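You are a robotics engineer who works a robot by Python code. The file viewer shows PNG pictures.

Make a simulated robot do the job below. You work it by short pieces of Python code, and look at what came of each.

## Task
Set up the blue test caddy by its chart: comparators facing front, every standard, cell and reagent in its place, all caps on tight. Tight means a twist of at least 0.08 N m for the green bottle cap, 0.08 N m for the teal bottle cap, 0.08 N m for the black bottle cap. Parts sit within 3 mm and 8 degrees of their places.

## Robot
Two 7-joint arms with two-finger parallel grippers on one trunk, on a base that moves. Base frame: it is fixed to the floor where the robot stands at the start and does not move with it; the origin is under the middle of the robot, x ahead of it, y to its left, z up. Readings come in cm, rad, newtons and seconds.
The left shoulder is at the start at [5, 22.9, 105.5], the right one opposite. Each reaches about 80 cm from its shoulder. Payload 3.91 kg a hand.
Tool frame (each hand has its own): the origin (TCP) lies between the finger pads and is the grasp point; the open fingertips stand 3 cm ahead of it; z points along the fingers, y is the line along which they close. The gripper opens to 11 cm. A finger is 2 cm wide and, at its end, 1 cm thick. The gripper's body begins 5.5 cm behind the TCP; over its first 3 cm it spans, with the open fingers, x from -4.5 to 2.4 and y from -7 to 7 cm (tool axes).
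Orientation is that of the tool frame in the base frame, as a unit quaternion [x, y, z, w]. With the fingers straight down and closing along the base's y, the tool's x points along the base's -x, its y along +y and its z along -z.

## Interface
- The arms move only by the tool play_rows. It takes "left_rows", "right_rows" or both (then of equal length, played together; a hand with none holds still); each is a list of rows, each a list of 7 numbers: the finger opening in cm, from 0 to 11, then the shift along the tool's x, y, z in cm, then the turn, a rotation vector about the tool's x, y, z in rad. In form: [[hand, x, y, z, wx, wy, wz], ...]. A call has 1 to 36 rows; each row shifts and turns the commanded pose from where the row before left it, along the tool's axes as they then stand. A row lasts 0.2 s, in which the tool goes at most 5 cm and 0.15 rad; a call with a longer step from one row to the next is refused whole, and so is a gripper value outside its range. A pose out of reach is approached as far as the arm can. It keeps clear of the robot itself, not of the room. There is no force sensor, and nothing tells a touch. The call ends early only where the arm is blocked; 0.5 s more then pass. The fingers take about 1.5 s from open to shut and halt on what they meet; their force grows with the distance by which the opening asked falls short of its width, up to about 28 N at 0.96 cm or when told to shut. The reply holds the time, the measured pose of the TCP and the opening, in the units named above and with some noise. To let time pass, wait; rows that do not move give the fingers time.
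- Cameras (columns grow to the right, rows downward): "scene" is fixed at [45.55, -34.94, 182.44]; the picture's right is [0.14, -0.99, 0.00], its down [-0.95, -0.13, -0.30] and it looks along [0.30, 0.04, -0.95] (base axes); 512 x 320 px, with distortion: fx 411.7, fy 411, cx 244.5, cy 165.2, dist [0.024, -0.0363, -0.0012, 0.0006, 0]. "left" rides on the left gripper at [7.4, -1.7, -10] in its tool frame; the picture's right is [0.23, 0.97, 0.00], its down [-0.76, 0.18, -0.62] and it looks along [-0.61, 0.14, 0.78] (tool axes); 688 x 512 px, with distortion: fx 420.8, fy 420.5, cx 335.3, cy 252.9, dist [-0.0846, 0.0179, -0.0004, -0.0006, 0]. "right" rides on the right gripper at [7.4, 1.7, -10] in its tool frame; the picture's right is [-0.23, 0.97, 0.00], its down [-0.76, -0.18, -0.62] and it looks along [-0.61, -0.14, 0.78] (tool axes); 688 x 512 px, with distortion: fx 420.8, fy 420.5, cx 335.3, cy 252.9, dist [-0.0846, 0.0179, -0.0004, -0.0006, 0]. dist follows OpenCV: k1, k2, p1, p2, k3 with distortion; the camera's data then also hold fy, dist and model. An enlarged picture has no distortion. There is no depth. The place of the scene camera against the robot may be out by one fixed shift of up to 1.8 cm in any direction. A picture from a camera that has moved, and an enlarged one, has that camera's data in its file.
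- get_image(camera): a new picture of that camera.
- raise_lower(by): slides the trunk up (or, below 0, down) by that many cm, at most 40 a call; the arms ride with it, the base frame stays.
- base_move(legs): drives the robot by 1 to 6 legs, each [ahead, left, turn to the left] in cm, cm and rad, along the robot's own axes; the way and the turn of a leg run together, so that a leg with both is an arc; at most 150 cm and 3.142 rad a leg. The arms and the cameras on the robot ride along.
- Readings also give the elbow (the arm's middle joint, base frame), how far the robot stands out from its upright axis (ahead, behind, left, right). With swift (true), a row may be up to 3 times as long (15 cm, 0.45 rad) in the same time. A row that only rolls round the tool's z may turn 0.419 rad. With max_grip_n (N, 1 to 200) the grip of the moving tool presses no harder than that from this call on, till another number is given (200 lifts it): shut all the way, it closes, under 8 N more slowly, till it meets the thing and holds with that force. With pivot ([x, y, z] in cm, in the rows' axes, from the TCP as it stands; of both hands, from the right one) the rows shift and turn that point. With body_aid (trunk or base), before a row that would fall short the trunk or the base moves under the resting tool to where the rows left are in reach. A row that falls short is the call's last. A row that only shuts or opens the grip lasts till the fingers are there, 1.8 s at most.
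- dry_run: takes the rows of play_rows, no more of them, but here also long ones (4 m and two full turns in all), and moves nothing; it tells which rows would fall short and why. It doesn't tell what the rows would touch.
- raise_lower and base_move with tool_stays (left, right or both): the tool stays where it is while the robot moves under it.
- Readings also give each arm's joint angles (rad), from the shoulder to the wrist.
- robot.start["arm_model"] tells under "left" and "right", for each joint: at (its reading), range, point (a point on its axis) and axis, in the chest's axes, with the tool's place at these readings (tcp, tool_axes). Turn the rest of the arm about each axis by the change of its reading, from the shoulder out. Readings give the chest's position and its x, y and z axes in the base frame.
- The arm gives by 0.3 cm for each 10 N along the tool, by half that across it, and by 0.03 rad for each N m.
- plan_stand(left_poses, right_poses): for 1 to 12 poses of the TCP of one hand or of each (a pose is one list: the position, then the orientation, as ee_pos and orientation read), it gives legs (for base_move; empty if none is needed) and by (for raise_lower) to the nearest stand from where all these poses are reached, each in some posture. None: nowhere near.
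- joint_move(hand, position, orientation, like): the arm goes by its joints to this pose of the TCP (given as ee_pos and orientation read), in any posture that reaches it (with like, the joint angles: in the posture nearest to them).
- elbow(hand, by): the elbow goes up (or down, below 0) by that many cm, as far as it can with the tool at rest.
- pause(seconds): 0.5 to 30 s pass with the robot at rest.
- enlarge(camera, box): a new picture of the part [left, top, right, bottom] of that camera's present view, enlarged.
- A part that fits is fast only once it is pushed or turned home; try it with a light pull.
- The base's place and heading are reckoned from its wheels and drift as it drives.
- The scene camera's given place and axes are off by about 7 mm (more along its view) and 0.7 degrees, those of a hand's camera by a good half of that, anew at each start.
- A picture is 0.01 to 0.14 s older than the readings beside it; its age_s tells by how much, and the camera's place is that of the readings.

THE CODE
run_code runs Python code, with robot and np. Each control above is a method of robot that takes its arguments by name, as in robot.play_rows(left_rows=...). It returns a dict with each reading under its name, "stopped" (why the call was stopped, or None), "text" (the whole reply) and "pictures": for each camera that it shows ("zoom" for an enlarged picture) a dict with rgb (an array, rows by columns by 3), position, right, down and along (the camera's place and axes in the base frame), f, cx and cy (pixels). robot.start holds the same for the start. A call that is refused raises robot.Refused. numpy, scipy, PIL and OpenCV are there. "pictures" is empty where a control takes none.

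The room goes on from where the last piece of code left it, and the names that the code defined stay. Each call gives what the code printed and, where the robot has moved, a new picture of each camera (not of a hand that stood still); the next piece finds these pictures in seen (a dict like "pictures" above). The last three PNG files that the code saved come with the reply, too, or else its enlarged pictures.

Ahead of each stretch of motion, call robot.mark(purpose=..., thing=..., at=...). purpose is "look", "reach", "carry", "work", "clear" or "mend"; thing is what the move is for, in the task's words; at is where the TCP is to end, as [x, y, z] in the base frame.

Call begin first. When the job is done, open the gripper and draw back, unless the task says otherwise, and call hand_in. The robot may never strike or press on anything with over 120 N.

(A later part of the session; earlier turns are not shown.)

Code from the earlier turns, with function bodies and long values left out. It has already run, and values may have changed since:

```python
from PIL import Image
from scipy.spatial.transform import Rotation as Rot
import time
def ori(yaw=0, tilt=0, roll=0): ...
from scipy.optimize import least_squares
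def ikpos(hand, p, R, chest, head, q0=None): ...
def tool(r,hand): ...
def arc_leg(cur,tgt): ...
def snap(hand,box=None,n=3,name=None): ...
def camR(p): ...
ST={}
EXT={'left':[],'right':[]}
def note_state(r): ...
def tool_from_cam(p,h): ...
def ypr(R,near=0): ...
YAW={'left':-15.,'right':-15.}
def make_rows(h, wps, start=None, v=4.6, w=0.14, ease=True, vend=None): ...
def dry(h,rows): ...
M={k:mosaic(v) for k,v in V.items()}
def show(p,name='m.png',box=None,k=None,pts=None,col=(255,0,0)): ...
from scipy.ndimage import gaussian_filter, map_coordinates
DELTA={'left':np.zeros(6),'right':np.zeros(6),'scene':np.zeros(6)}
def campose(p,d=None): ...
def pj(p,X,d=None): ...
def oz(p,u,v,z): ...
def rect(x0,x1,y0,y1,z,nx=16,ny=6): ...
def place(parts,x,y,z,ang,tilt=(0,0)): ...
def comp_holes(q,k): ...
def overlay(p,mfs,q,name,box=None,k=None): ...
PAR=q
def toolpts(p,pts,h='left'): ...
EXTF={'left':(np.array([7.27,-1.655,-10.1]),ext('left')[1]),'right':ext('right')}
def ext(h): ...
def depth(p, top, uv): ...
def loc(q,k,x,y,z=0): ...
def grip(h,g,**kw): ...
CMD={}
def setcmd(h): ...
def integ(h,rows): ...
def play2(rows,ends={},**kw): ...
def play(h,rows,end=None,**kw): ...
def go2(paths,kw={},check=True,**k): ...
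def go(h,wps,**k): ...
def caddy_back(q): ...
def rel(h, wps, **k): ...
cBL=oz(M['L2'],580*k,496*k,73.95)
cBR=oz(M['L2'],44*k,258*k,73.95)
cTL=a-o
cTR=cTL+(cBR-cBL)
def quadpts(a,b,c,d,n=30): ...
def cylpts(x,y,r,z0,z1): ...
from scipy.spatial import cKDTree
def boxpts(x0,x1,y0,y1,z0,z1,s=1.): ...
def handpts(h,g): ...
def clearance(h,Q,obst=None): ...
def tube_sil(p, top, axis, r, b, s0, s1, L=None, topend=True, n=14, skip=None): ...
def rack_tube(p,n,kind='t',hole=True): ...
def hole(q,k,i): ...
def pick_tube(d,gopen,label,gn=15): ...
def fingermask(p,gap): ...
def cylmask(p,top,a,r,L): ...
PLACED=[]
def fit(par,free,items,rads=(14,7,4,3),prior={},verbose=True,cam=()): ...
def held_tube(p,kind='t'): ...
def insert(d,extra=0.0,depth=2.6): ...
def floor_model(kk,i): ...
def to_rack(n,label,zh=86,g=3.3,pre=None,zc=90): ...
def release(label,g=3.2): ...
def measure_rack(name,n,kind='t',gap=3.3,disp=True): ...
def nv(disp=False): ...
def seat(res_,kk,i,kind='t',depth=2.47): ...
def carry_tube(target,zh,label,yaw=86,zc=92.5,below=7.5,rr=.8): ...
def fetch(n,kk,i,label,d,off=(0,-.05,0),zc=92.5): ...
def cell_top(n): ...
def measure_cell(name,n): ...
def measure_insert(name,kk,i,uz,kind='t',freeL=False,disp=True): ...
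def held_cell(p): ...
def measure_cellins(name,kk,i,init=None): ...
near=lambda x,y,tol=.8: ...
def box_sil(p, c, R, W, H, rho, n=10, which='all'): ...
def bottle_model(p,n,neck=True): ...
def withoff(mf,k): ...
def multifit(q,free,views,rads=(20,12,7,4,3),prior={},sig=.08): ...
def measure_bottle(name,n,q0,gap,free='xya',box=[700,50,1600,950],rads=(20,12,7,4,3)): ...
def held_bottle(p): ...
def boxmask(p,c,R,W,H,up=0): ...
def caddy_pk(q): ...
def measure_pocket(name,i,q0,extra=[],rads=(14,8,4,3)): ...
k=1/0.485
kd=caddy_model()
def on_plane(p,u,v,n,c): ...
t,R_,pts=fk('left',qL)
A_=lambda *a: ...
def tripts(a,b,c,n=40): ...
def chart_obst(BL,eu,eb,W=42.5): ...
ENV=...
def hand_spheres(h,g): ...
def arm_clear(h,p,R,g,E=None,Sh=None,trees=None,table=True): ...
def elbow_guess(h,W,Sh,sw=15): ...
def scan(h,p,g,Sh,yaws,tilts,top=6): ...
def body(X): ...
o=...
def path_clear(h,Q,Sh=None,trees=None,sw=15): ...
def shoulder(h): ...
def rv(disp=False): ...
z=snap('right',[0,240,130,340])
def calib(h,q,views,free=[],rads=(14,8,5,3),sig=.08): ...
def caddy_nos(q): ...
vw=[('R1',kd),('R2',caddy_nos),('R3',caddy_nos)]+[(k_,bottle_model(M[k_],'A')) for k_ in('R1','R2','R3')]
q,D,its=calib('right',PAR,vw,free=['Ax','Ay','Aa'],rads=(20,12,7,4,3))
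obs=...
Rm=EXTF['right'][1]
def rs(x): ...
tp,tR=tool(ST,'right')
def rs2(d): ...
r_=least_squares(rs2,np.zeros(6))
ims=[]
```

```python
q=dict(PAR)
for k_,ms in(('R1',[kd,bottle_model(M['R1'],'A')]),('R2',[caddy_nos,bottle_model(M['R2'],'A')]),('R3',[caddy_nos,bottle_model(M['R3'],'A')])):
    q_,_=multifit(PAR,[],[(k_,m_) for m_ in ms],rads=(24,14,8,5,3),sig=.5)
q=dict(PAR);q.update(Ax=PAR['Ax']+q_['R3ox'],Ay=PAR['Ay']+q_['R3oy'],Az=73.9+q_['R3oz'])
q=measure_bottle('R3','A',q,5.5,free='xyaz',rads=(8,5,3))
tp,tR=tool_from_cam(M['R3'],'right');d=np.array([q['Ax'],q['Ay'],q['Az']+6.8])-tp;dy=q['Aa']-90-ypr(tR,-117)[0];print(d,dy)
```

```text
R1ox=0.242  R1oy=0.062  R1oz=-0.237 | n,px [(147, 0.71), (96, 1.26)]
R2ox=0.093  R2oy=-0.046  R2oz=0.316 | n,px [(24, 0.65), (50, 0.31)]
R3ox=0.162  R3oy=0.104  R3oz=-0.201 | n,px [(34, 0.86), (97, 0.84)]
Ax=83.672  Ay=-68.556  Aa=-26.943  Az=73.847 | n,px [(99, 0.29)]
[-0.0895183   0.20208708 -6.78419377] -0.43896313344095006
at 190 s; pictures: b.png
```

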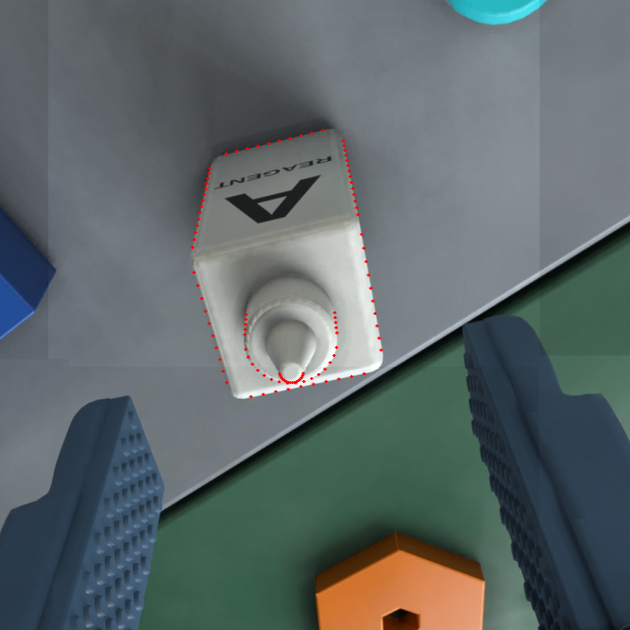

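```python
def calib_rot(h,views,q0,free=[],prior={}):
    # rotation from the shapes (each view free to shift), shift from the fingertips
    q,D,its=None,None,None
    q=dict(q0);pr=dict(prior);fr=list(free);its=[]
    for k_,mf in views:
        for c in('ox','oy','oz'):
            if k_+c not in pr: q.setdefault(k_+c,0.);pr[k_+c]=(0,.5);fr.append(k_+c)
        its.append((M[k_],withoff(mf,k_)))
    return fit(q,fr,its,rads=(8,5,3,3),prior=pr,cam=(h,))
q0=dict(PAR);q0.update(R1ox=.24,R1oy=.06,R1oz=-.24,R2ox=.09,R2oy=-.05,R2oz=.3,R3ox=.17,R3oy=.12,R3oz=-.15)
q_,D=calib_rot('right',vw,q0,free=['Ax','Ay','Aa','ka'])
rot=D['right'][3:]
r_=least_squares(lambda t:rs2(np.r_[t,rot])[:-3],DELTA['right'][:3]);print(r_.x.round(3),r_.fun.round(1))
DELTA['right']=np.r_[r_.x,rot]
q=measure_bottle('R3','A',q,5.5,free='xyaz',rads=(8,5,3))
tp,tR=tool_from_cam(M['R3'],'right');d=np.array([q['Ax'],q['Ay'],q['Az']+6.8])-tp;dy=q['Aa']-90-ypr(tR,-117)[0];print(d,dy)
```

```text
Ax=83.582  Ay=-68.635  Aa=-26.577  ka=-94.096  R1ox=0.147  R1oy=0.122  R1oz=-0.228  R2ox=0.153  R2oy=0.047  R2oz=0.022  R3ox=0.176  R3oy=-0.018  R3oz=-0.182 | n,px [(155, 0.16), (29, 0.43), (33, 0.11), (106, 0.3), (52, 0.38), (103, 0.5)]
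right [-0.165  0.069 -0.22 ] [ 0.336  0.103 -0.011]
[-0.284  0.078 -0.307] [-0.8  0.7  0.6  0.1  0.2 -0.7  0.1  0.2  0.4  0.8  0.7 -0.3 -1.  -0.6]
Ax=83.698  Ay=-68.522  Aa=-26.854  Az=73.895 | n,px [(96, 0.29)]
[-0.06302692  0.23581832 -6.73635203] -0.3490979132830887
at 190 s; pictures: b.png
```

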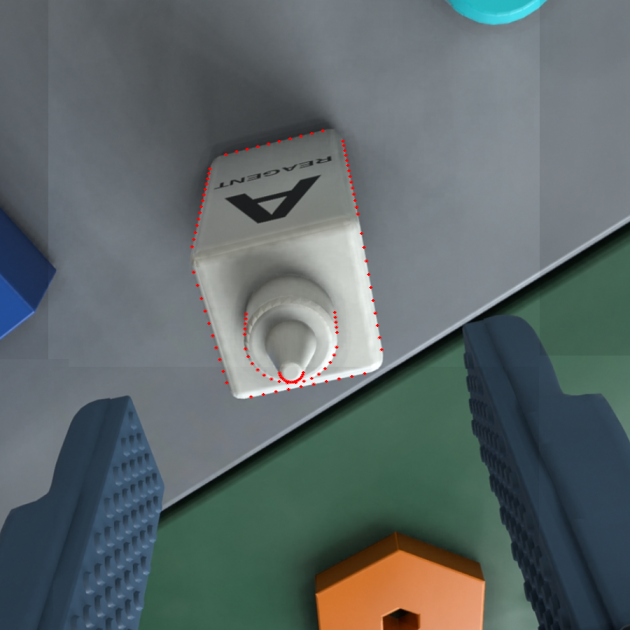

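```python
r=rel('right',[(d*[1,1,.3],dy,5.4,1.8),(d,dy,5.4,1.8)])
r=play('right',[[0,0,0,0,0,0,0]],max_grip_n=15)
n_=rv();p=M[n_];p['mask']=fingermask(p,3.3);hb=held_bottle(p)
q=dict(PAR);q.update(vx=0,vy=0,vz=-.15,va=0,vb=0,vc=0)
qA,_=fit(q,['vx','vy','vz','va','vb','vc'],[(p,hb)],rads=(16,10,6,4,3),prior=dict(va=(0,.5),vb=(0,.5),vc=(0,.5)))
show(p,'b.png',[700,200,1600,1100],.7,pj(p,hb(qA)[0]))
c,R=hb.geom(qA);print(c-R[:,2]*PAR['Hb'])
pk=loc(PAR,'k',-10,PAR['py']);print(pk)
if 3.1<r['right_finger_gap']<3.5:
    p0=CMD['right'][0];tg=np.array([pk[0],pk[1],84.65])
    robot.mark(purpose='carry',thing='reagent bottle A',at=[round(tg[0],1),round(tg[1],1),81.9])
    r=go('right',[(p0+[0,0,3],-116,0,2),(p0+[0,6,8],-110,0,3.5),([82.5,-43,89],-97,0,4),(tg+[1.2,-.6,2.6],-94.3,0,3),(tg,-94.3,0,1.5)])
    if r:
        nA=rv();q,d,dy=measure_pocket(nA,-1,qA,rads=(20,14,8,4,3))
```

```text
right t 191.7 cmd [ 83.42 -68.49  80.76] [-117.05   -0.      0.  ] | cam-cmd [ 0.36 -0.17 -0.19] ee-cmd [ 0.04 -0.21 -0.08] dang [0.08 0.33 0.22] gap 5.51 q [1.66, 0.36, -1.99, 1.0, -1.29, 1.3, -0.78] trunk 105.56
right t 193.3 cmd [ 83.42 -68.49  80.76] [-117.05   -0.      0.  ] | cam-cmd [ 0.26 -0.18 -0.07] ee-cmd [ 0.05 -0.22 -0.  ] dang [0.02 0.32 0.11] gap 3.38 q [1.66, 0.37, -1.99, 1.0, -1.28, 1.3, -0.78] trunk 105.56
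vx=0.030  vy=-0.003  vz=-0.070  va=0.043  vb=0.269  vc=-0.033 | n,px [(85, 0.29)]
[ 83.70478029 -68.65247083  73.83248851]
[ 76.57592019 -34.71698637  76.95      ]
right t 196.7 cmd [ 76.58 -34.72  84.65] [-94.3  -0.    0. ] | cam-cmd [ 0.35 -0.02 -0.05] ee-cmd [ 0.19 -0.16  0.  ] dang [-0.07  0.16  0.09] gap 3.38 q [1.76, -0.21, -1.91, 1.15, -1.24, 1.32, -0.48] trunk 105.59
vx=0.031  vy=-0.003  vz=-0.067  va=0.031  vb=0.307  vc=-0.034 | n,px [(83, 0.18)]
kx=70.938  ky=-44.105  kz=76.956  ka=-94.686 | n,px [(70, 0.38)]
bottom [ 76.95 -34.69  77.73] pocket [ 76.69 -34.54  76.96] d [-0.26  0.16 -0.77] dyaw -0.28 lean [-0.14 -0.14]
at 197 s; pictures: scene, right, b.png, a.png
```

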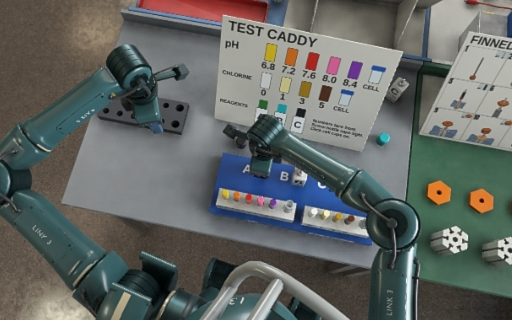

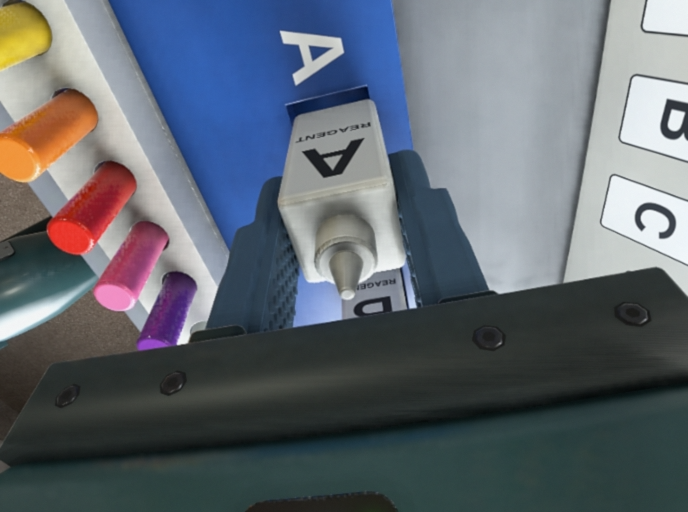

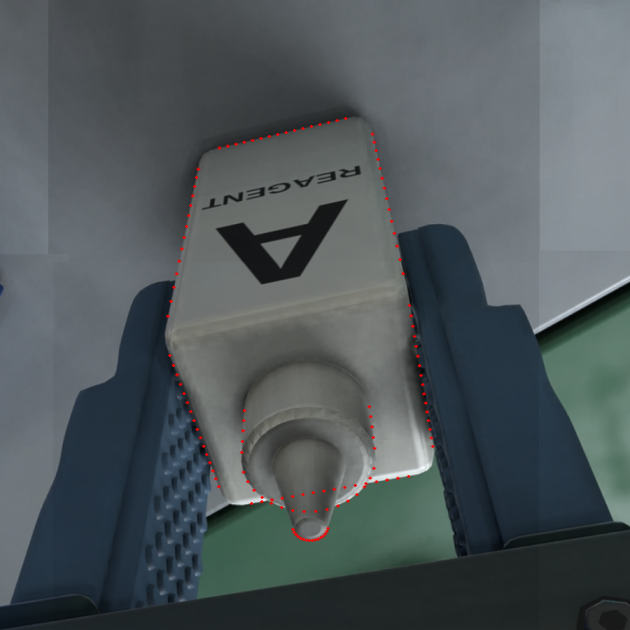

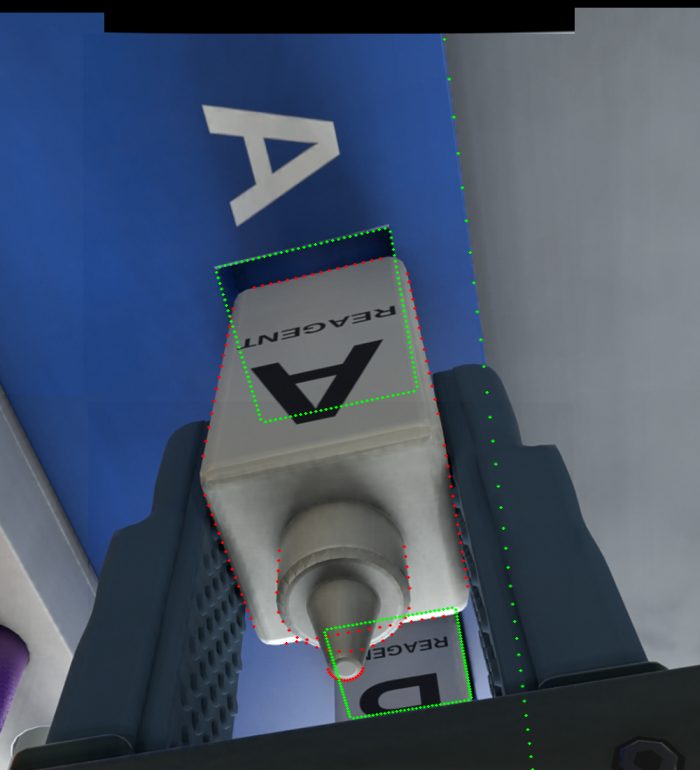

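```python
r=rel('right',[([d[0],d[1],-.25],dy,0,.4),([d[0],d[1],-.9],dy,0,.6),([d[0],d[1],d[2]-1.83],dy,0,.9)])
q2,d2,dy2=measure_pocket(rv(),-1,q)
```

```text
right t 198.2 cmd [ 76.32 -34.56  82.05] [-94.58  -0.     0.  ] | cam-cmd [ 0.38 -0.09 -0.19] ee-cmd [ 0.18 -0.1  -0.03] dang [0.26 0.16 0.26] gap 3.38 q [1.72, -0.22, -1.94, 1.15, -1.27, 1.27, -0.46] trunk 105.59
vx=0.031  vy=-0.002  vz=-0.067  va=0.059  vb=0.383  vc=-0.076 | n,px [(64, 0.25)]
kx=71.127  ky=-44.144  kz=76.819  ka=-94.199 | n,px [(39, 0.1)]
bottom [ 76.74 -34.6   74.98] pocket [ 76.79 -34.53  76.82] d [0.06 0.07 1.83] dyaw 0.2 lean [-0.34 -0.2 ]
at 198 s; pictures: scene, right, a.png
```

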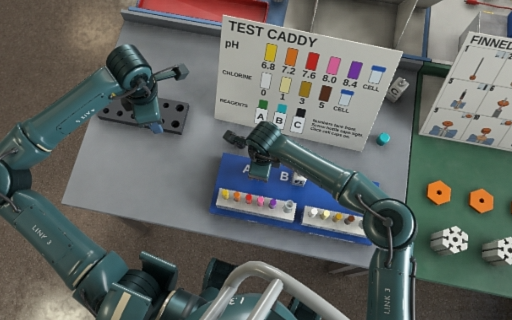

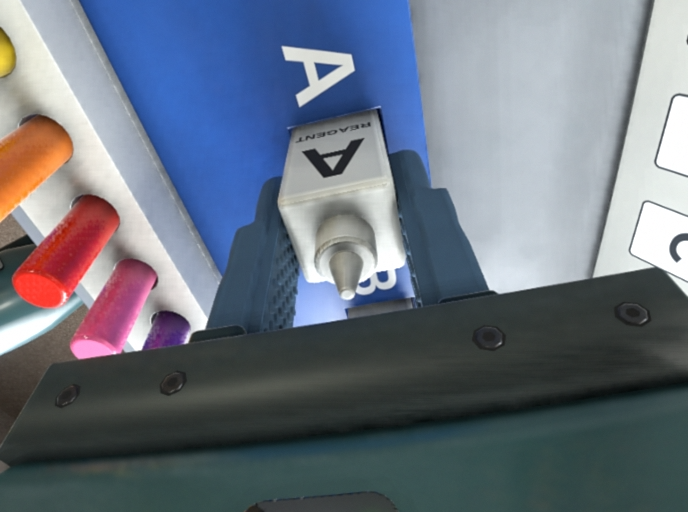

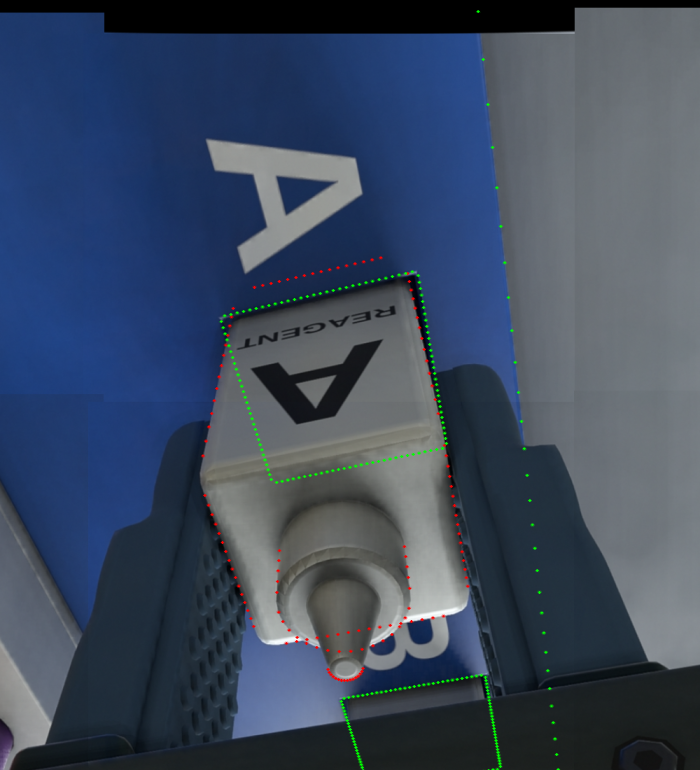

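```python
def base_for(Sh,head,h='right'):
    return np.array(Sh[:2])-Rot.from_euler('z',head,degrees=True).as_matrix()[:2,:2]@[5,-22.9 if h=='right' else 22.9]
qr=np.array(ST['right_joint angles'])
gC=A_(PAR['Cx'],PAR['Cy'],80.7)
for Sh,head in(([48,-67],35),([48,-70],30),([49,-70],38)):
    b=base_for(Sh,head);print(Sh,head,b.round(1))
    for nm,p_,y,t in[('C',gC,-307,6),('Cup',gC+[-3,-1,11],-307,6),('green',[110,-57.5,77],-120,-48),('teal',[90.3,-66.9,77.5],-100,0),('black',[85,-28,77.5],-100,0),('pC',[75,-54.7,82],-274,6),('pA',[76.6,-34.7,86],-100,0)]:
        q0=np.array([1.7,.8,-1.9,1.2,-1.3,1.3,-.8-np.radians(y+117)])
        e,qq=ikpos('right',p_,ori(y,t),[b[0],b[1],105.5],np.radians(head),q0);print('  ',nm,round(e,2),qq.round(2))
scan('right',gC,4.8,A_(48.5,-69,105.5),[-307],range(-10,30,3),top=8)
```

```text
[48, -67] 35 [ 30.8 -51.1]
   C 0.0 [ 1.65  1.13 -1.95  0.94 -1.3   1.25  2.6 ]
   Cup 0.0 [ 1.92  1.27 -1.88  1.16 -1.44  1.53  2.71]
   green 0.0 [ 1.22  1.05 -1.56  0.85 -0.71  0.67 -1.15]
   teal 0.0 [ 1.68  1.41 -1.98  1.7  -1.59  1.27 -0.5 ]
   black 0.0 [ 1.58  0.3  -1.93  1.07 -1.39  1.27 -0.04]
   pC 0.0 [ 1.74  1.34 -1.94  2.28 -1.68  1.29  3.2 ]
   pA 0.0 [ 1.8   0.57 -1.88  1.71 -1.4   1.36  0.3 ]
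[48, -70] 30 [ 32.2 -52.7]
   C 0.0 [ 1.64  0.99 -1.94  0.95 -1.31  1.25  2.66]
   Cup 0.0 [ 1.9   1.13 -1.9   1.18 -1.39  1.49  2.77]
   green 0.0 [ 1.24  0.92 -1.55  0.86 -0.82  0.65 -1.05]
   teal 0.0 [ 1.69  1.25 -2.01  1.7  -1.57  1.25 -0.43]
   black 0.0 [ 1.55  0.09 -1.91  0.9  -1.36  1.29 -0.1 ]
   pC 0.0 [ 1.75  1.12 -1.95  2.23 -1.66  1.25  3.27]
   pA 0.0 [ 1.78  0.39 -1.86  1.6  -1.38  1.36  0.29]
[49, -70] 38 [ 31. -55.]
   C 0.0 [ 1.67  1.17 -1.96  1.03 -1.34  1.24  2.7 ]
   Cup 0.0 [ 1.92  1.3  -1.87  1.24 -1.46  1.54  2.81]
   green 0.0 [ 1.23  1.09 -1.59  0.94 -0.75  0.59 -1.05]
   teal 0.0 [ 1.68  1.41 -1.98  1.74 -1.61  1.27 -0.4 ]
   black 0.0 [ 1.57  0.24 -1.92  0.95 -1.36  1.28 -0.05]
   pC 0.0 [ 1.75  1.27 -1.94  2.27 -1.68  1.28  3.3 ]
   pA 0.0 [ 1.79  0.52 -1.88  1.63 -1.39  1.36  0.32]
(2.8, -307, 5, np.float64(55.7), {'chart': (2.8, 'wrist'), 'chart2': (3.2, 'cam')})
(2.8, -307, 8, np.float64(55.2), {'chart': (3.5, 'wrist'), 'chart2': (2.8, 'body')})
(2.4, -307, 11, np.float64(54.7), {'chart2': (2.4, 'body')})
(2.2, -307, 2, np.float64(56.3), {'chart': (2.2, 'wrist'), 'chart2': (3.3, 'cam')})
(2.0, -307, 14, np.float64(54.2), {'chart2': (2.0, 'body')})
(1.8, -307, -1, np.float64(56.9), {'chart': (1.8, 'wrist'), 'chart2': (3.4, 'cam')})
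(1.7, -307, 17, np.float64(53.7), {'chart2': (1.7, 'body')})
(1.4, -307, -4, np.float64(57.5), {'chart': (1.4, 'wrist'), 'chart2': (3.5, 'cam')})
at 198 s; pictures: none, as the robot has not moved
```

```python
from scipy.optimize import minimize
GR=[np.arange(62,128,.5),np.arange(-100,22,.5),np.arange(72,118,.5)]
def make_sdf(P):
    from scipy.ndimage import distance_transform_edt
    sh=[len(g) for g in GR];o=np.array([g[0] for g in GR]);I=np.round((P-o)/.5).astype(int);ok=((I>=0)&(I<sh)).all(1)
    occ=np.ones(sh,bool);idx=-np.ones(sh,int);occ[tuple(I[ok].T)]=False;idx[tuple(I[ok].T)]=np.nonzero(ok)[0]
    _,nn=distance_transform_edt(occ,return_indices=True);near_=P[idx[nn[0],nn[1],nn[2]]]
    G=np.stack(np.meshgrid(*GR,indexing='ij'),-1);return np.linalg.norm(G-near_,axis=-1).astype('f4')
def sdf(F,C): return map_coordinates(F,((C-[GR[0][0],GR[1][0],GR[2][0]])/.5).T,order=1,mode='nearest')
def bottlepts(x,y,a,z0=73.9):
    R=Rot.from_euler('z',a,degrees=True).as_matrix();return np.vstack([boxpts(-1.7,1.7,-1.7,1.7,0,6.95,.4)@R.T+[x,y,z0],cylpts(x,y,.9,z0+7,z0+8.2),cylpts(x,y,.3,z0+8.2,z0+9.4)])
ENV['rim']=np.vstack([quadpts(A_(120.3,13,z0_),A_(110.2,-115,z0_),A_(110.2+dx,-115,78.1),A_(120.3+dx,13,78.1),260)[::1].reshape(260,260,3)[::26].reshape(-1,3) for z0_,dx in((73.9,0),(78.1,2.5))])
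ENV['teal']=cylpts(90.3,-66.9,1.3,74,77.2);ENV['green']=cylpts(110,-57.5,1.3,74,77.2)
ENV['AB']=np.vstack([bottlepts(76.6,-34.7,-4.3,75.15),bottlepts(75.8,-44.7,-4.3,75.15)])
def spheres(h,q_,Sh,held=None,sw=15):
    S,n=HS(h,round(float(q_[6]),1));R=ori(*q_[3:6]);C=S[:,:3]@R.T+q_[:3];r=S[:,3]
    W=q_[:3]-19*R[:,2];E,L=elbow_guess(h,W,Sh,sw);t=np.linspace(.1,1,10)[:,None]
    C=np.vstack([C,W+t*(E-W)]);r=np.r_[r,np.full(10,3.7)]
    if held is not None: C=np.vstack([C,held[:,:3]@R.T+q_[:3]]);r=np.r_[r,held[:,3]]
    return C,r,L
import functools
@functools.lru_cache(None)
def HS(h,g): return hand_spheres(h,g)
def optimize(h,W0,F,Sh,held=None,margin=3.0,fixed=(0,-1),F2=None,m2=.6,wrot=.15,free=(0,1,2,3,4),Lmax=58.5,it=60):
    W0=np.array(W0,float);n=len(W0);fi=[i for i in range(n) if i not in [f%n for f in fixed]];free=list(free);sc=np.array([1,1,1,5,5,5,1])[free]
    def build(x):
        W=W0.copy();W[np.ix_(fi,free)]+=x.reshape(len(fi),-1)*sc;return W
    def cost(x):
        W=build(x);c=0
        for i in range(n-1):
            for t in(0,.25,.5,.75):
                C,r,L=spheres(h,W[i]*(1-t)+W[i+1]*t,Sh,held);d=sdf(F,C)-r
                c+=(np.maximum(margin-d,0)**3).sum()*.3+np.maximum(L-Lmax,0)**2*3+(np.maximum(74.2-(C[:,2]-r),0)**2).sum()*10
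                if F2 is not None: c+=(np.maximum(m2-(sdf(F2,C)-r),0)**2).sum()*20
        D=np.diff(W[:,:6],axis=0)*[1,1,1,wrot,wrot,wrot]
        return c+.03*(D**2).sum()+.03*(np.diff(D,axis=0)**2).sum()
    r=minimize(cost,np.zeros(len(fi)*len(free)),method='L-BFGS-B',options=dict(maxiter=it,eps=.02));return build(r.x)
Sh2=A_(48.2,-69,105.5)
F=make_sdf(np.vstack([ENV[k] for k in('chart','chart2','chart3','rim','cells','teal','green','AB')]))
FC=make_sdf(bottlepts(PAR['Cx'],PAR['Cy'],PAR['Ca']))
W0=[[86,-69,93,-290,6,0,5.4],[93,-70,91,-307,6,0,5.4],[99,-71,89,-307,6,0,5.4],[103,-71,87,-307,6,0,5.4],[104.3,-70.3,84,-307,6,0,5.4],[*gC,-307,6,0,5.4]]
t0=time.time();Win=optimize('right',W0,F,Sh2,F2=FC);print(time.time()-t0);print(Win.round(1))
TREES={k:cKDTree(v) for k,v in ENV.items()};TREES['C']=cKDTree(bottlepts(PAR['Cx'],PAR['Cy'],PAR['Ca']))
for i in range(len(Win)-1): print(i,path_clear('right',Win[i:i+2],Sh2))
```

```text
28.305642127990723
[[ 8.600e+01 -6.900e+01  9.300e+01 -2.900e+02  6.000e+00  0.000e+00
   5.400e+00]
 [ 9.110e+01 -6.980e+01  9.130e+01 -2.893e+02  4.700e+00  0.000e+00
   5.400e+00]
 [ 9.590e+01 -7.040e+01  8.920e+01 -2.899e+02  3.200e+00  0.000e+00
   5.400e+00]
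 [ 1.002e+02 -7.070e+01  8.680e+01 -2.923e+02  2.000e-01  0.000e+00
   5.400e+00]
 [ 1.035e+02 -7.080e+01  8.390e+01 -2.972e+02 -8.000e-01  0.000e+00
   5.400e+00]
 [ 1.049e+02 -6.960e+01  8.070e+01 -3.070e+02  6.000e+00  0.000e+00
   5.400e+00]]
0 {'chart': (6.6, 'plug', 0)}
1 {'chart': (3.8, 'plug', 0), 'chart2': (5.7, 'finger', 0), 'C': (6.1, 'tip', 0)}
2 {'chart': (2.6, 'plug', 0), 'chart2': (2.9, 'body', 0), 'C': (1.8, 'tip', 0)}
3 {'chart': (2.6, 'plug', 0), 'chart2': (2.7, 'body', 0), 'rim': (7.2, 'tip', 0), 'C': (0.6, 'tip', 0)}
4 {'chart': (2.8, 'wrist', 0), 'chart2': (2.8, 'body', 0), 'rim': (5.1, 'finger', 0), 'C': (0.6, 'tip', 0)}
at 198 s; pictures: none, as the robot has not moved
```

```python
np.set_printoptions(suppress=True,linewidth=150)
def release(label,g=3.2,h='left'):
    robot.mark(purpose='clear',thing=label,at=(CMD[h][0]+[0,0,3.6]).round(1).tolist())
    return play(h,[[g,0,0,0,0,0,0]])
p0=CMD['right'][0]
wr=[(p0+[0,0,6.5],-95,5.3,2.5),(p0+[2,-9,12.5],-130,5.4),([83,-64,95],-215,5.4)]
print(path_clear('right',make_rows('right',wr,start=CMD['right'])[2],shoulder('right')))
release('reagent bottle A',5.3,'right')
robot.mark(purpose='reach',thing='reagent bottle C',at=[83,-64,95])
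r=go('right',wr)
if r:
    rv()
    b=base_for(Sh2,33);leg=arc_leg(ST['robot x, y, heading'],[b[0],b[1],np.radians(33)]);print(b,leg)
    r=robot.base_move(legs=[leg],tool_stays='right');note_state(r);print(r['text'])
    setcmd('left');setcmd('right');YAW['left']=ypr(CMD['left'][1],YAW['left']+48)[0];print(CMD['right'][0],ypr(CMD['right'][1],-215))
    nS=rv(True)
```

```text
{'cells': (4.5, 'body', 0), 'AB': (-0.6, 'finger', 0)}
right t 198.7 cmd [ 76.32 -34.56  82.05] [-94.58  -0.     0.  ] | cam-cmd [ 0.16 -0.12 -0.22] ee-cmd [-0.01 -0.22 -0.14] dang [0.27 0.15 0.21] gap 5.3 q [1.72, -0.22, -1.94, 1.16, -1.27, 1.27, -0.46] trunk 105.59
right t 203.1 cmd [ 83. -64.  95.] [-215.   -0.    0.] | cam-cmd [ 0.29 -0.27 -0.17] ee-cmd [ 0.07 -0.02 -0.06] dang [0.21 0.18 0.17] gap 5.3 q [2.0, 0.28, -2.14, 1.05, -0.99, 1.43, 0.96] trunk 105.33
[ 31.53441326 -52.51763917] [-1.2682709498063176, -17.24896550220672, 0.8329586531581288]
clock: 210.3
left_ee_pos: [44.7, 2.36, 99.15]
left_orientation: [0.983, -0.182, 0.003, 0.0]
left_finger_gap: 5.2
left_joint angles: [2.257, 1.22, -1.995, 1.792, -1.302, 1.737, -0.419]
left_elbow: [15.31, -1.13, 112.87]
right_ee_pos: [83.54, -62.3, 94.85]
right_orientation: [0.958, -0.287, 0.001, -0.001]
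right_finger_gap: 5.3
right_joint angles: [2.676, 1.3, -2.532, 2.011, -1.3, 1.58, 1.761]
right_elbow: [70.18, -89.28, 113.07]
trunk travel left (down, up): [-27.4, 22.9]
robot x, y, heading: [31.84, -51.66, 0.601]
stands out: [49.5, 29.5, 58.0, 59.4]
chest position: [31.84, -52.12, 105.34]
chest axes: [[0.8258, 0.5639, 0.0001], [-0.5639, 0.8258, 0.0002], [0.0, -0.0002, 1.0]]
[ 83.56935494 -62.42690527  94.87023141] [-213.29990501   -0.00642526   -0.04374006]
at 210 s; pictures: scene, right, left, R8.png
```

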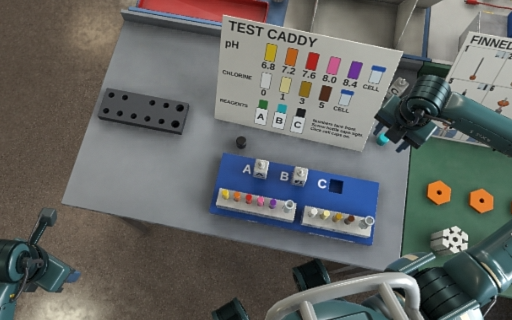

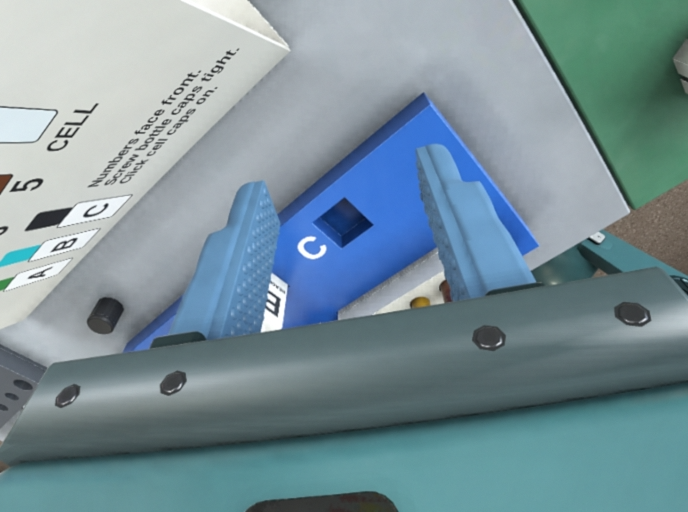

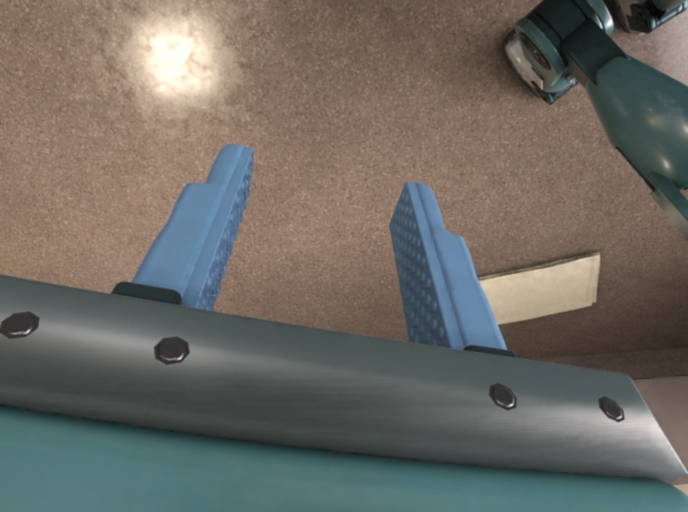

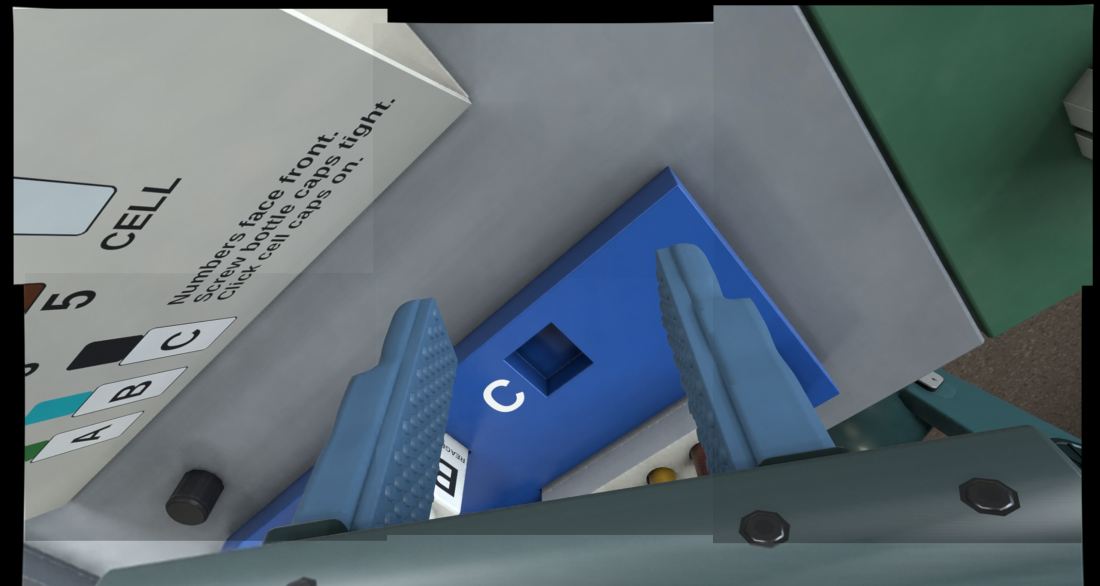

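```python
p=M[nS];p['mask']=fingermask(p,5.3);k=1/0.485
print(oz(p,679*k,180*k,76.95).round(2),loc(PAR,'k',21,8.23).round(2),oz(p,839*k,394*k,76.95).round(2),loc(PAR,'k',21,-8.23).round(2),oz(p,470*k,101*k,73.95).round(2),cBR.round(2))
c1=oz(p,679*k,180*k,76.95);sh=c1-loc(PAR,'k',21,8.23)
q=dict(PAR);q.update(kx=PAR['kx']+sh[0],ky=PAR['ky']+sh[1])
q,_=fit(q,['kx','ky','kz','ka'],[(p,caddy_nos)],rads=(20,12,7,4,3))
overlay(p,[caddy_nos],q,'a.png')
```

```text
[ 77.97 -65.54  76.95] [ 77.48 -65.88  76.95] [ 61.48 -64.25  76.95] [ 61.07 -64.62  76.95] [ 86.79 -60.83  73.95] [ 86.77 -61.65  73.95]
kx=70.907  ky=-43.852  kz=76.694  ka=-93.639 | n,px [(74, 0.25)]
at 210 s; pictures: a.png
```

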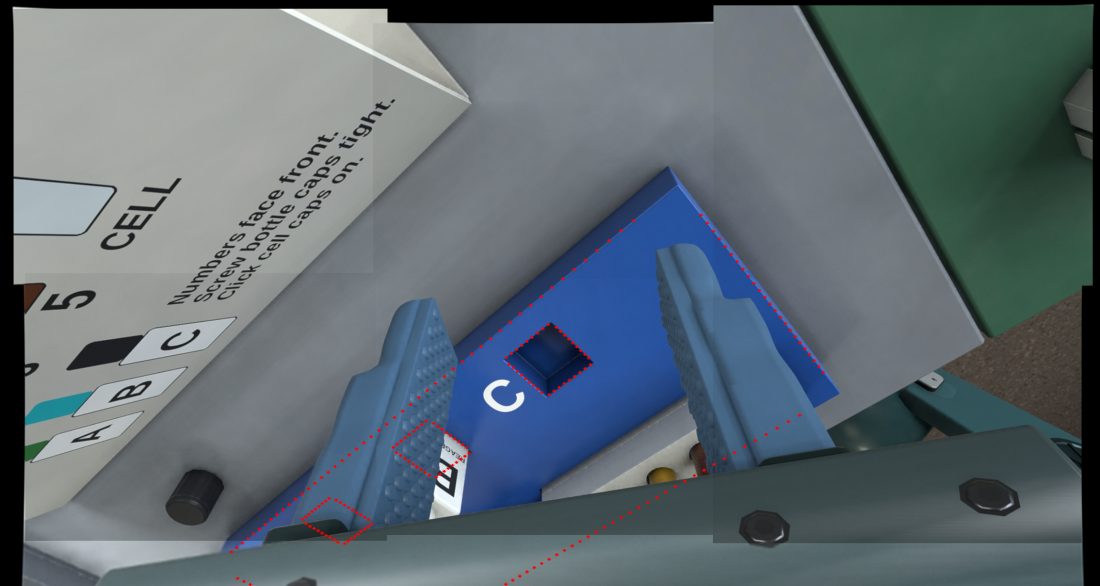

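```python
def rebase(kx,ky,kz,ka):
    global TREES,cBL,cBR,cTL,cTR
    da=ka-PAR['ka'];Rz=Rot.from_euler('z',da,degrees=True).as_matrix();o=A_(PAR['kx'],PAR['ky'],PAR['kz']);n=A_(kx,ky,kz)
    f=lambda P:(np.asarray(P,float)-o)@Rz.T+n
    for k_ in ENV: ENV[k_]=f(ENV[k_])
    for k_ in('cl','ph','A','B','C'):
        x,y,z_=f([PAR[k_+'x'],PAR[k_+'y'],PAR.get(k_+'z',PAR['z0'])]);PAR[k_+'x'],PAR[k_+'y']=x,y;PAR[k_+'a']+=da
        if k_+'z' in PAR: PAR[k_+'z']=z_
    PAR['z0']+=kz-PAR['kz']
    for i,(c,k_) in enumerate(PLACED): PLACED[i]=(f(c),k_)
    for k_ in LOOSE: LOOSE[k_]=f(LOOSE[k_])
    cBL,cBR,cTL,cTR=f(cBL),f(cBR),f(cTL),f(cTR)
    PAR.update(kx=kx,ky=ky,kz=kz,ka=ka);TREES={k_:cKDTree(v) for k_,v in ENV.items()};return f,da
LOOSE=dict(teal=A_(90.3,-66.9,73.9),green=A_(110,-57.5,73.9),black=A_(84.9,-28,73.9),blue1=A_(113.2,-26,73.9),blue2=A_(111.7,-38.6,73.9))
f,da=rebase(q['kx'],q['ky'],76.8,q['ka'])
Win[:,:3]=f(Win[:,:3]);Win[:,3]+=da;print(Win.round(1))
TREES['C']=cKDTree(bottlepts(PAR['Cx'],PAR['Cy'],PAR['Ca']))
wr=[([87,-67.5,94.5],(-265,2),6),([92,-69.3,92],(-288,6),6.5),([98,-70.3,89.3],(-296,9),6.5,2.5)]
rows,end,Q=make_rows('right',wr,start=CMD['right']);print(len(rows),path_clear('right',Q,shoulder('right')));print(dry('right',rows))
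```

```text
[[  86.3  -68.3   92.8 -289.3    6.     0.     5.4]
 [  91.4  -69.    91.1 -288.6    4.7    0.     5.4]
 [  96.2  -69.6   89.1 -289.1    3.2    0.     5.4]
 [ 100.5  -69.9   86.6 -291.6    0.2    0.     5.4]
 [ 103.9  -69.9   83.8 -296.4   -0.8    0.     5.4]
 [ 105.2  -68.7   80.6 -306.3    6.     0.     5.4]]
14 {'chart': (4.5, 'plug', 13), 'chart2': (3.8, 'finger', 13), 'C': (4.8, 'tip', 13)}
every row is in reach
at 210 s; pictures: scene
```

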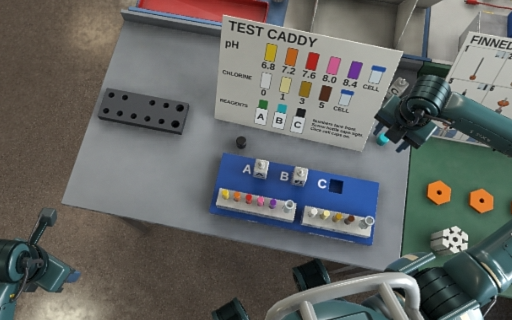

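```python
robot.mark(purpose='reach',thing='reagent bottle C',at=[round(PAR['Cx'],1),round(PAR['Cy'],1),80.6])
r=go('right',wr,w=.12)
if r: nC=rv(True);print(r['right_elbow'])
```

```text
right t 213.8 cmd [ 98.  -70.3  89.3] [-296.    9.   -0.] | cam-cmd [-0.19 -0.22 -0.02] ee-cmd [-0.08 -0.01  0.1 ] dang [-0.06  0.02 -0.13] gap 6.46 q [2.2, 1.38, -2.23, 1.46, -1.39, 1.41, 2.66] trunk 105.14
[71.69, -89.45, 108.52]
at 214 s; pictures: scene, right, R9.png
```

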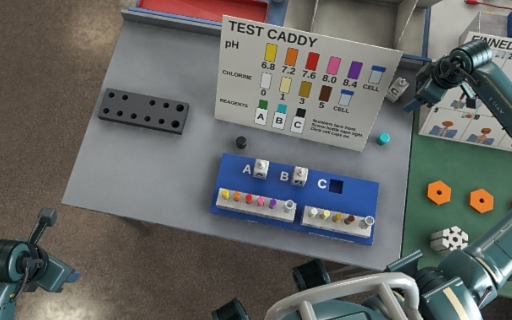

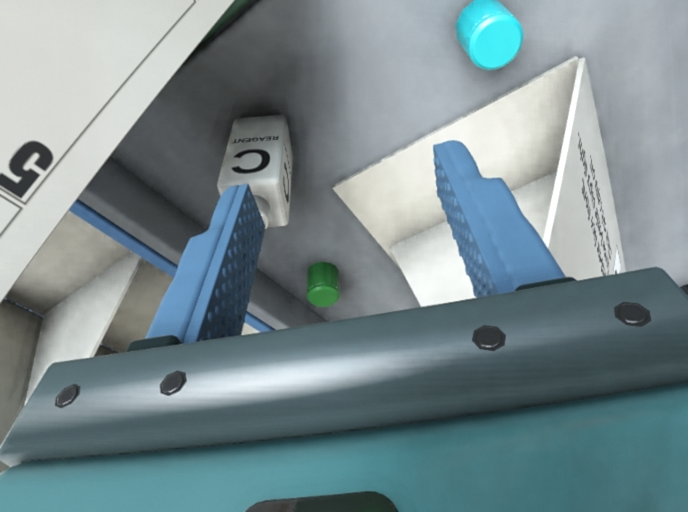

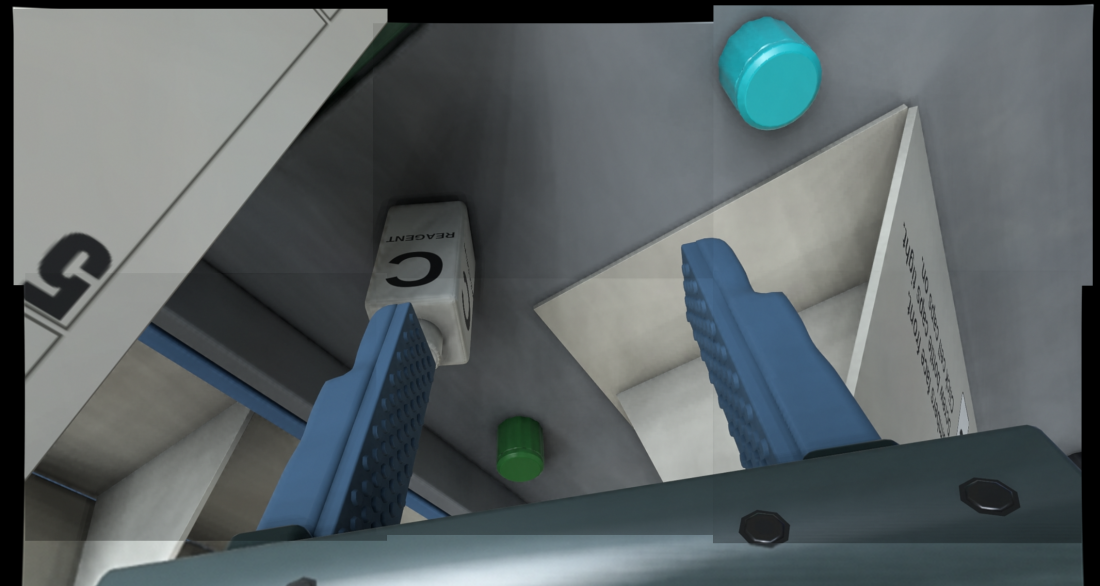

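```python
p=M[nC];p['mask']=fingermask(p,6.46)
q=measure_bottle(nC,'C',dict(PAR,Cz=73.75),6.46,free='xyaz',box=[500,300,1300,1100],rads=(20,12,7,4,3));qC=q
def cap_model(p,n):
    def mf(q): return tube_sil(p,[q[n+'x'],q[n+'y'],q.get(n+'z',q['z0'])+q['Hk']],[0,0,1],q['rk'],.2,.4,q['Hk']-.25,L=q['Hk'],n=8)
    return mf
# cap size from the left-hand views of the black cap (old frame)
qk=dict(PAR,blackx=84.9,blacky=-28,blackz=73.9,Hk=3.0,rk=1.22)
c=oz(M['L2'],519*k,424*k,76.9);print(c);qk.update(blackx=c[0],blacky=c[1])
vs=['L1','L2','L19','L22','L25','L28','L43']
qk,its=multifit(qk,['blackx','blacky','Hk','rk'],[(k_,cap_model(M[k_],'black')) for k_ in vs],rads=(14,8,5,3))
PAR.update(Hk=qk['Hk'],rk=qk['rk'])
for n,uv in(('teal',(779,90)),('green',(520,466))):
    c=oz(p,uv[0]*k,uv[1]*k,qC['Cz']+PAR['Hk']);q.update({n+'x':c[0],n+'y':c[1],n+'z':qC['Cz']})
    q,_=fit(q,[n+'x',n+'y'],[(p,cap_model(p,n))],rads=(14,8,5,3));print(n,'map',LOOSE[n].round(2))
print('foot corner',oz(p,535*k,308*k,73.95).round(1),'front',oz(p,917*k,106*k,73.8).round(1),'gusset back',oz(p,617*k,396*k,74).round(1),'rim',oz(p,201*k,259*k,73.8).round(1),oz(p,525*k,503*k,73.8).round(1))
pts=[(pj(p,ENV[e][::7]),c) for e,c in(('chart',(255,0,0)),('chart2',(0,0,255)))]+[(pj(p,ENV['rim'][::5]),(255,255,0))]+[(pj(p,cap_model(p,n)(q)[0]),(255,0,255)) for n in('teal','green')]
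o=campose(p);pts=[(P[((ENV[e][::7]-o[0])@o[1][:,2])>2] if i<2 else P,c) for i,((P,c),e) in enumerate(zip(pts,['chart','chart2',0,0,0]))]
show(p,'a.png',pts=pts)
```

```text
Cx=105.096  Cy=-68.662  Ca=-35.741  Cz=73.769 | n,px [(56, 0.11)]
[ 84.15608234 -28.59170697  76.9       ]
blackx=84.579  blacky=-28.448  Hk=3.128  rk=1.323  L1ox=0.026  L1oy=-0.038  L1oz=0.006  L2ox=-0.002  L2oy=-0.030  L2oz=-0.007  L19ox=-0.071  L19oy=0.095  L19oz=-0.010  L22ox=-0.013  L22oy=-0.001  L22oz=-0.007  L25ox=0.008  L25oy=-0.016  L25oz=-0.022  L28ox=0.024  L28oy=-0.024  L28oz=-0.007  L43ox=0.025  L43oy=0.022  L43oz=0.032 | n,px [(36, 0.73), (44, 0.54), (30, 0.87), (41, 0.5), (39, 0.72), (38, 0.88), (45, 0.82)]
Traceback (most recent call last):
  File "code108", line 15, in <module>
    q,_=fit(q,[n+'x',n+'y'],[(p,cap_model(p,n))],rads=(14,8,5,3));print(n,'map',LOOSE[n].round(2))
        ~~~^^^^^^^^^^^^^^^^^^^^^^^^^^^^^^^^^^^^^^^^^^^^^^^^^^^^^^
  File "code54", line 12, in fit
    q,D=unpack(x);E=[find_edges(p,*mf(q),rad,d=D[p.get('hand','scene')]) for p,mf in items]
                                   ~~^^^
  File "code108", line 5, in mf
    def mf(q): return tube_sil(p,[q[n+'x'],q[n+'y'],q.get(n+'z',q['z0'])+q['Hk']],[0,0,1],q['rk'],.2,.4,q['Hk']-.25,L=q['Hk'],n=8)
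                                                                         ~^^^^^^
KeyError: 'Hk'
at 214 s; pictures: b.png
```

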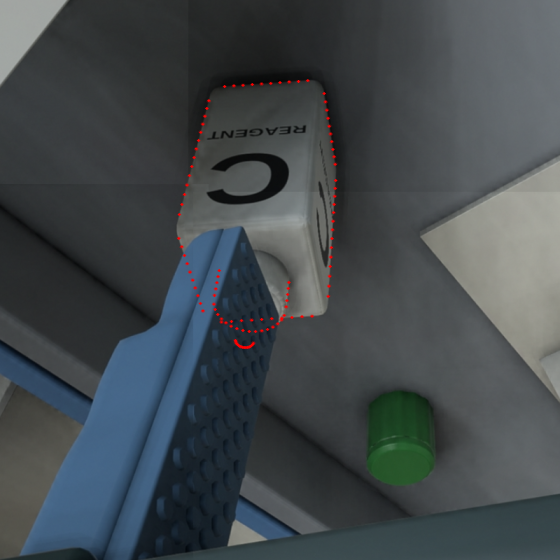

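```python
q.update(Hk=PAR['Hk'],rk=PAR['rk'])
for n,uv in(('teal',(779,90)),('green',(520,466))):
    c=oz(p,uv[0]*k,uv[1]*k,qC['Cz']+PAR['Hk']);q.update({n+'x':c[0],n+'y':c[1],n+'z':qC['Cz']})
    q,_=fit(q,[n+'x',n+'y'],[(p,cap_model(p,n))],rads=(14,8,5,3));print(n,'map',LOOSE[n].round(2))
print('foot corner',oz(p,535*k,308*k,73.95).round(1),'front',oz(p,917*k,106*k,73.8).round(1),cBR.round(1),'gusset back',oz(p,617*k,396*k,74).round(1),'rim',oz(p,201*k,259*k,73.8).round(1),oz(p,525*k,503*k,73.8).round(1))
o=campose(p);pts=[]
for e,c in(('chart',(255,0,0)),('chart2',(0,0,255)),('rim',(255,255,0))):
    P=ENV[e][::1 if e!='rim' else 3];P=P[(P-o[0])@o[1][:,2]>2];pts.append((pj(p,P),c))
pts+=[(pj(p,cap_model(p,n)(q)[0]),(255,0,255)) for n in('teal','green')]
show(p,'a.png',pts=pts)
z=snap('right',[440,0,540,80]);Image.fromarray(z['rgb']).save('c.png')
```

```text
tealx=90.652  tealy=-66.273 | n,px [(27, 0.59)]
teal map [ 90.62 -66.19  73.75]
greenx=110.860  greeny=-55.904 | n,px [(45, 0.34)]
green map [110.19 -56.53  73.75]
foot corner [104.1 -62.6  74. ] front [ 86.4 -60.5  73.8] [ 87.  -61.   73.8] gusset back [104.5 -54.6  74. ] rim [114.1 -74.7  73.8] [115.8 -49.5  73.8]
at 214 s; pictures: a.png, c.png
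```

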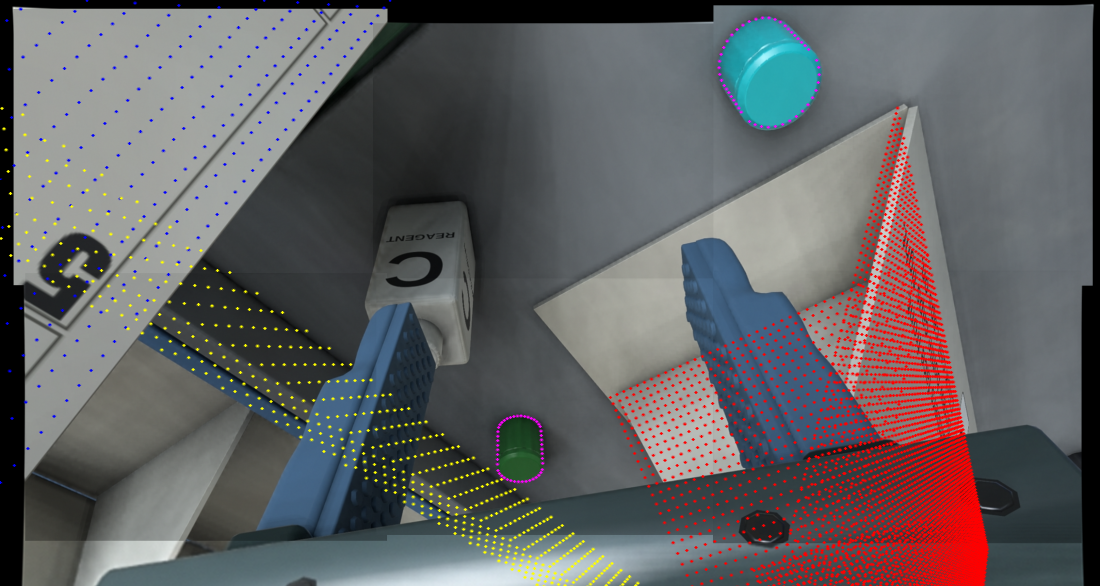

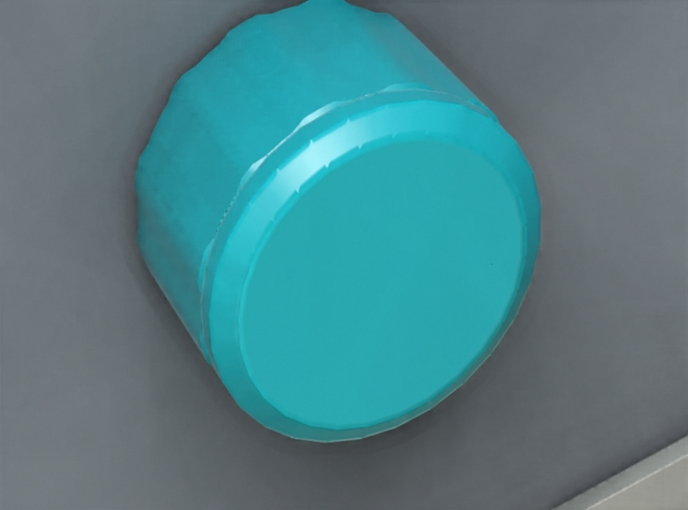

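```python
PAR.update(Cx=qC['Cx'],Cy=qC['Cy'],Ca=qC['Ca'])
LOOSE['teal'][:2]=q['tealx'],q['tealy'];LOOSE['green'][:2]=q['greenx'],q['greeny']
ENV['green']=cylpts(*LOOSE['green'][:2],1.35,73.8,77);ENV['teal']=cylpts(*LOOSE['teal'][:2],1.35,73.8,77)
ENV['chart2']=ENV['chart2']+[0,.3,0]
TREES={k_:cKDTree(v) for k_,v in ENV.items()};TREES['C']=cKDTree(bottlepts(PAR['Cx'],PAR['Cy'],PAR['Ca'],73.77))
gC=A_(PAR['Cx']+.12,PAR['Cy']+.15,80.55);yC=PAR['Ca']-270
for mid in ([([101.3,-69.8,86.8],(-296,4),6.2,2),([104.0,-69.5,83.8],(-300,3),6.2,1.6)],[([101.8,-70,87],(-298,6),6.2,2),([104.3,-69.5,84],(-303,5),6.2,1.6)],[([102,-70,86.5],(-296,3),6.2,2),([104.5,-69.3,83.5],(-302,4),6.2,1.6)]):
    wr=mid+[(gC,(yC,6),6.0,1.3)]
    rows,end,Q=make_rows('right',wr,start=CMD['right']);print(len(rows),path_clear('right',Q,shoulder('right'),sw=10))
print(dry('right',rows))
```

```text
9 {'chart': (2.8, 'wrist', 7), 'chart2': (1.9, 'body', 2), 'rim': (4.9, 'finger', 8), 'C': (1.0, 'tip', 5)}
9 {'chart': (2.8, 'wrist', 8), 'chart2': (1.4, 'body', 2), 'rim': (4.9, 'finger', 8), 'C': (1.2, 'tip', 6)}
9 {'chart': (2.8, 'wrist', 8), 'chart2': (1.8, 'body', 2), 'rim': (4.9, 'finger', 8), 'C': (1.2, 'tip', 5)}
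every row is in reach
at 214 s; pictures: scene
```

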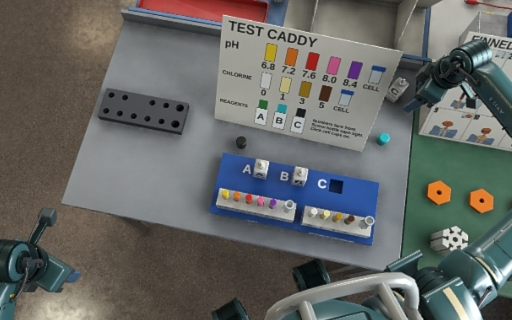

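```python
wr=[([101.2,-69.2,87],(-294,2),6.0,1.6),([104.0,-69.1,83.8],(-299,2),6.0,1.4),(gC,(yC,6),6.0,1.2)]
rows,end,Q=make_rows('right',wr,start=CMD['right']);pc=path_clear('right',Q,shoulder('right'),sw=10);print(len(rows),pc)
if min(pc['chart'][0],pc['chart2'][0])>2.1 and pc['C'][0]>.7:
    r=go('right',wr)
    n_=rv();q=measure_bottle(n_,'C',dict(PAR,Cz=73.77),6.0,free='xyaz',box=[700,200,1600,1100])
    tp,tR=tool_from_cam(M[n_],'right');print(tR.T@(A_(q['Cx'],q['Cy'],q['Cz']+6.8)-tp),q['Ca']-270-ypr(tR,-305)[0])
```

```text
10 {'chart': (2.2, 'plug', 2), 'chart2': (2.6, 'body', 5), 'rim': (4.9, 'finger', 9), 'C': (0.7, 'tip', 6)}
at 214 s; pictures: none, as the robot has not moved
```

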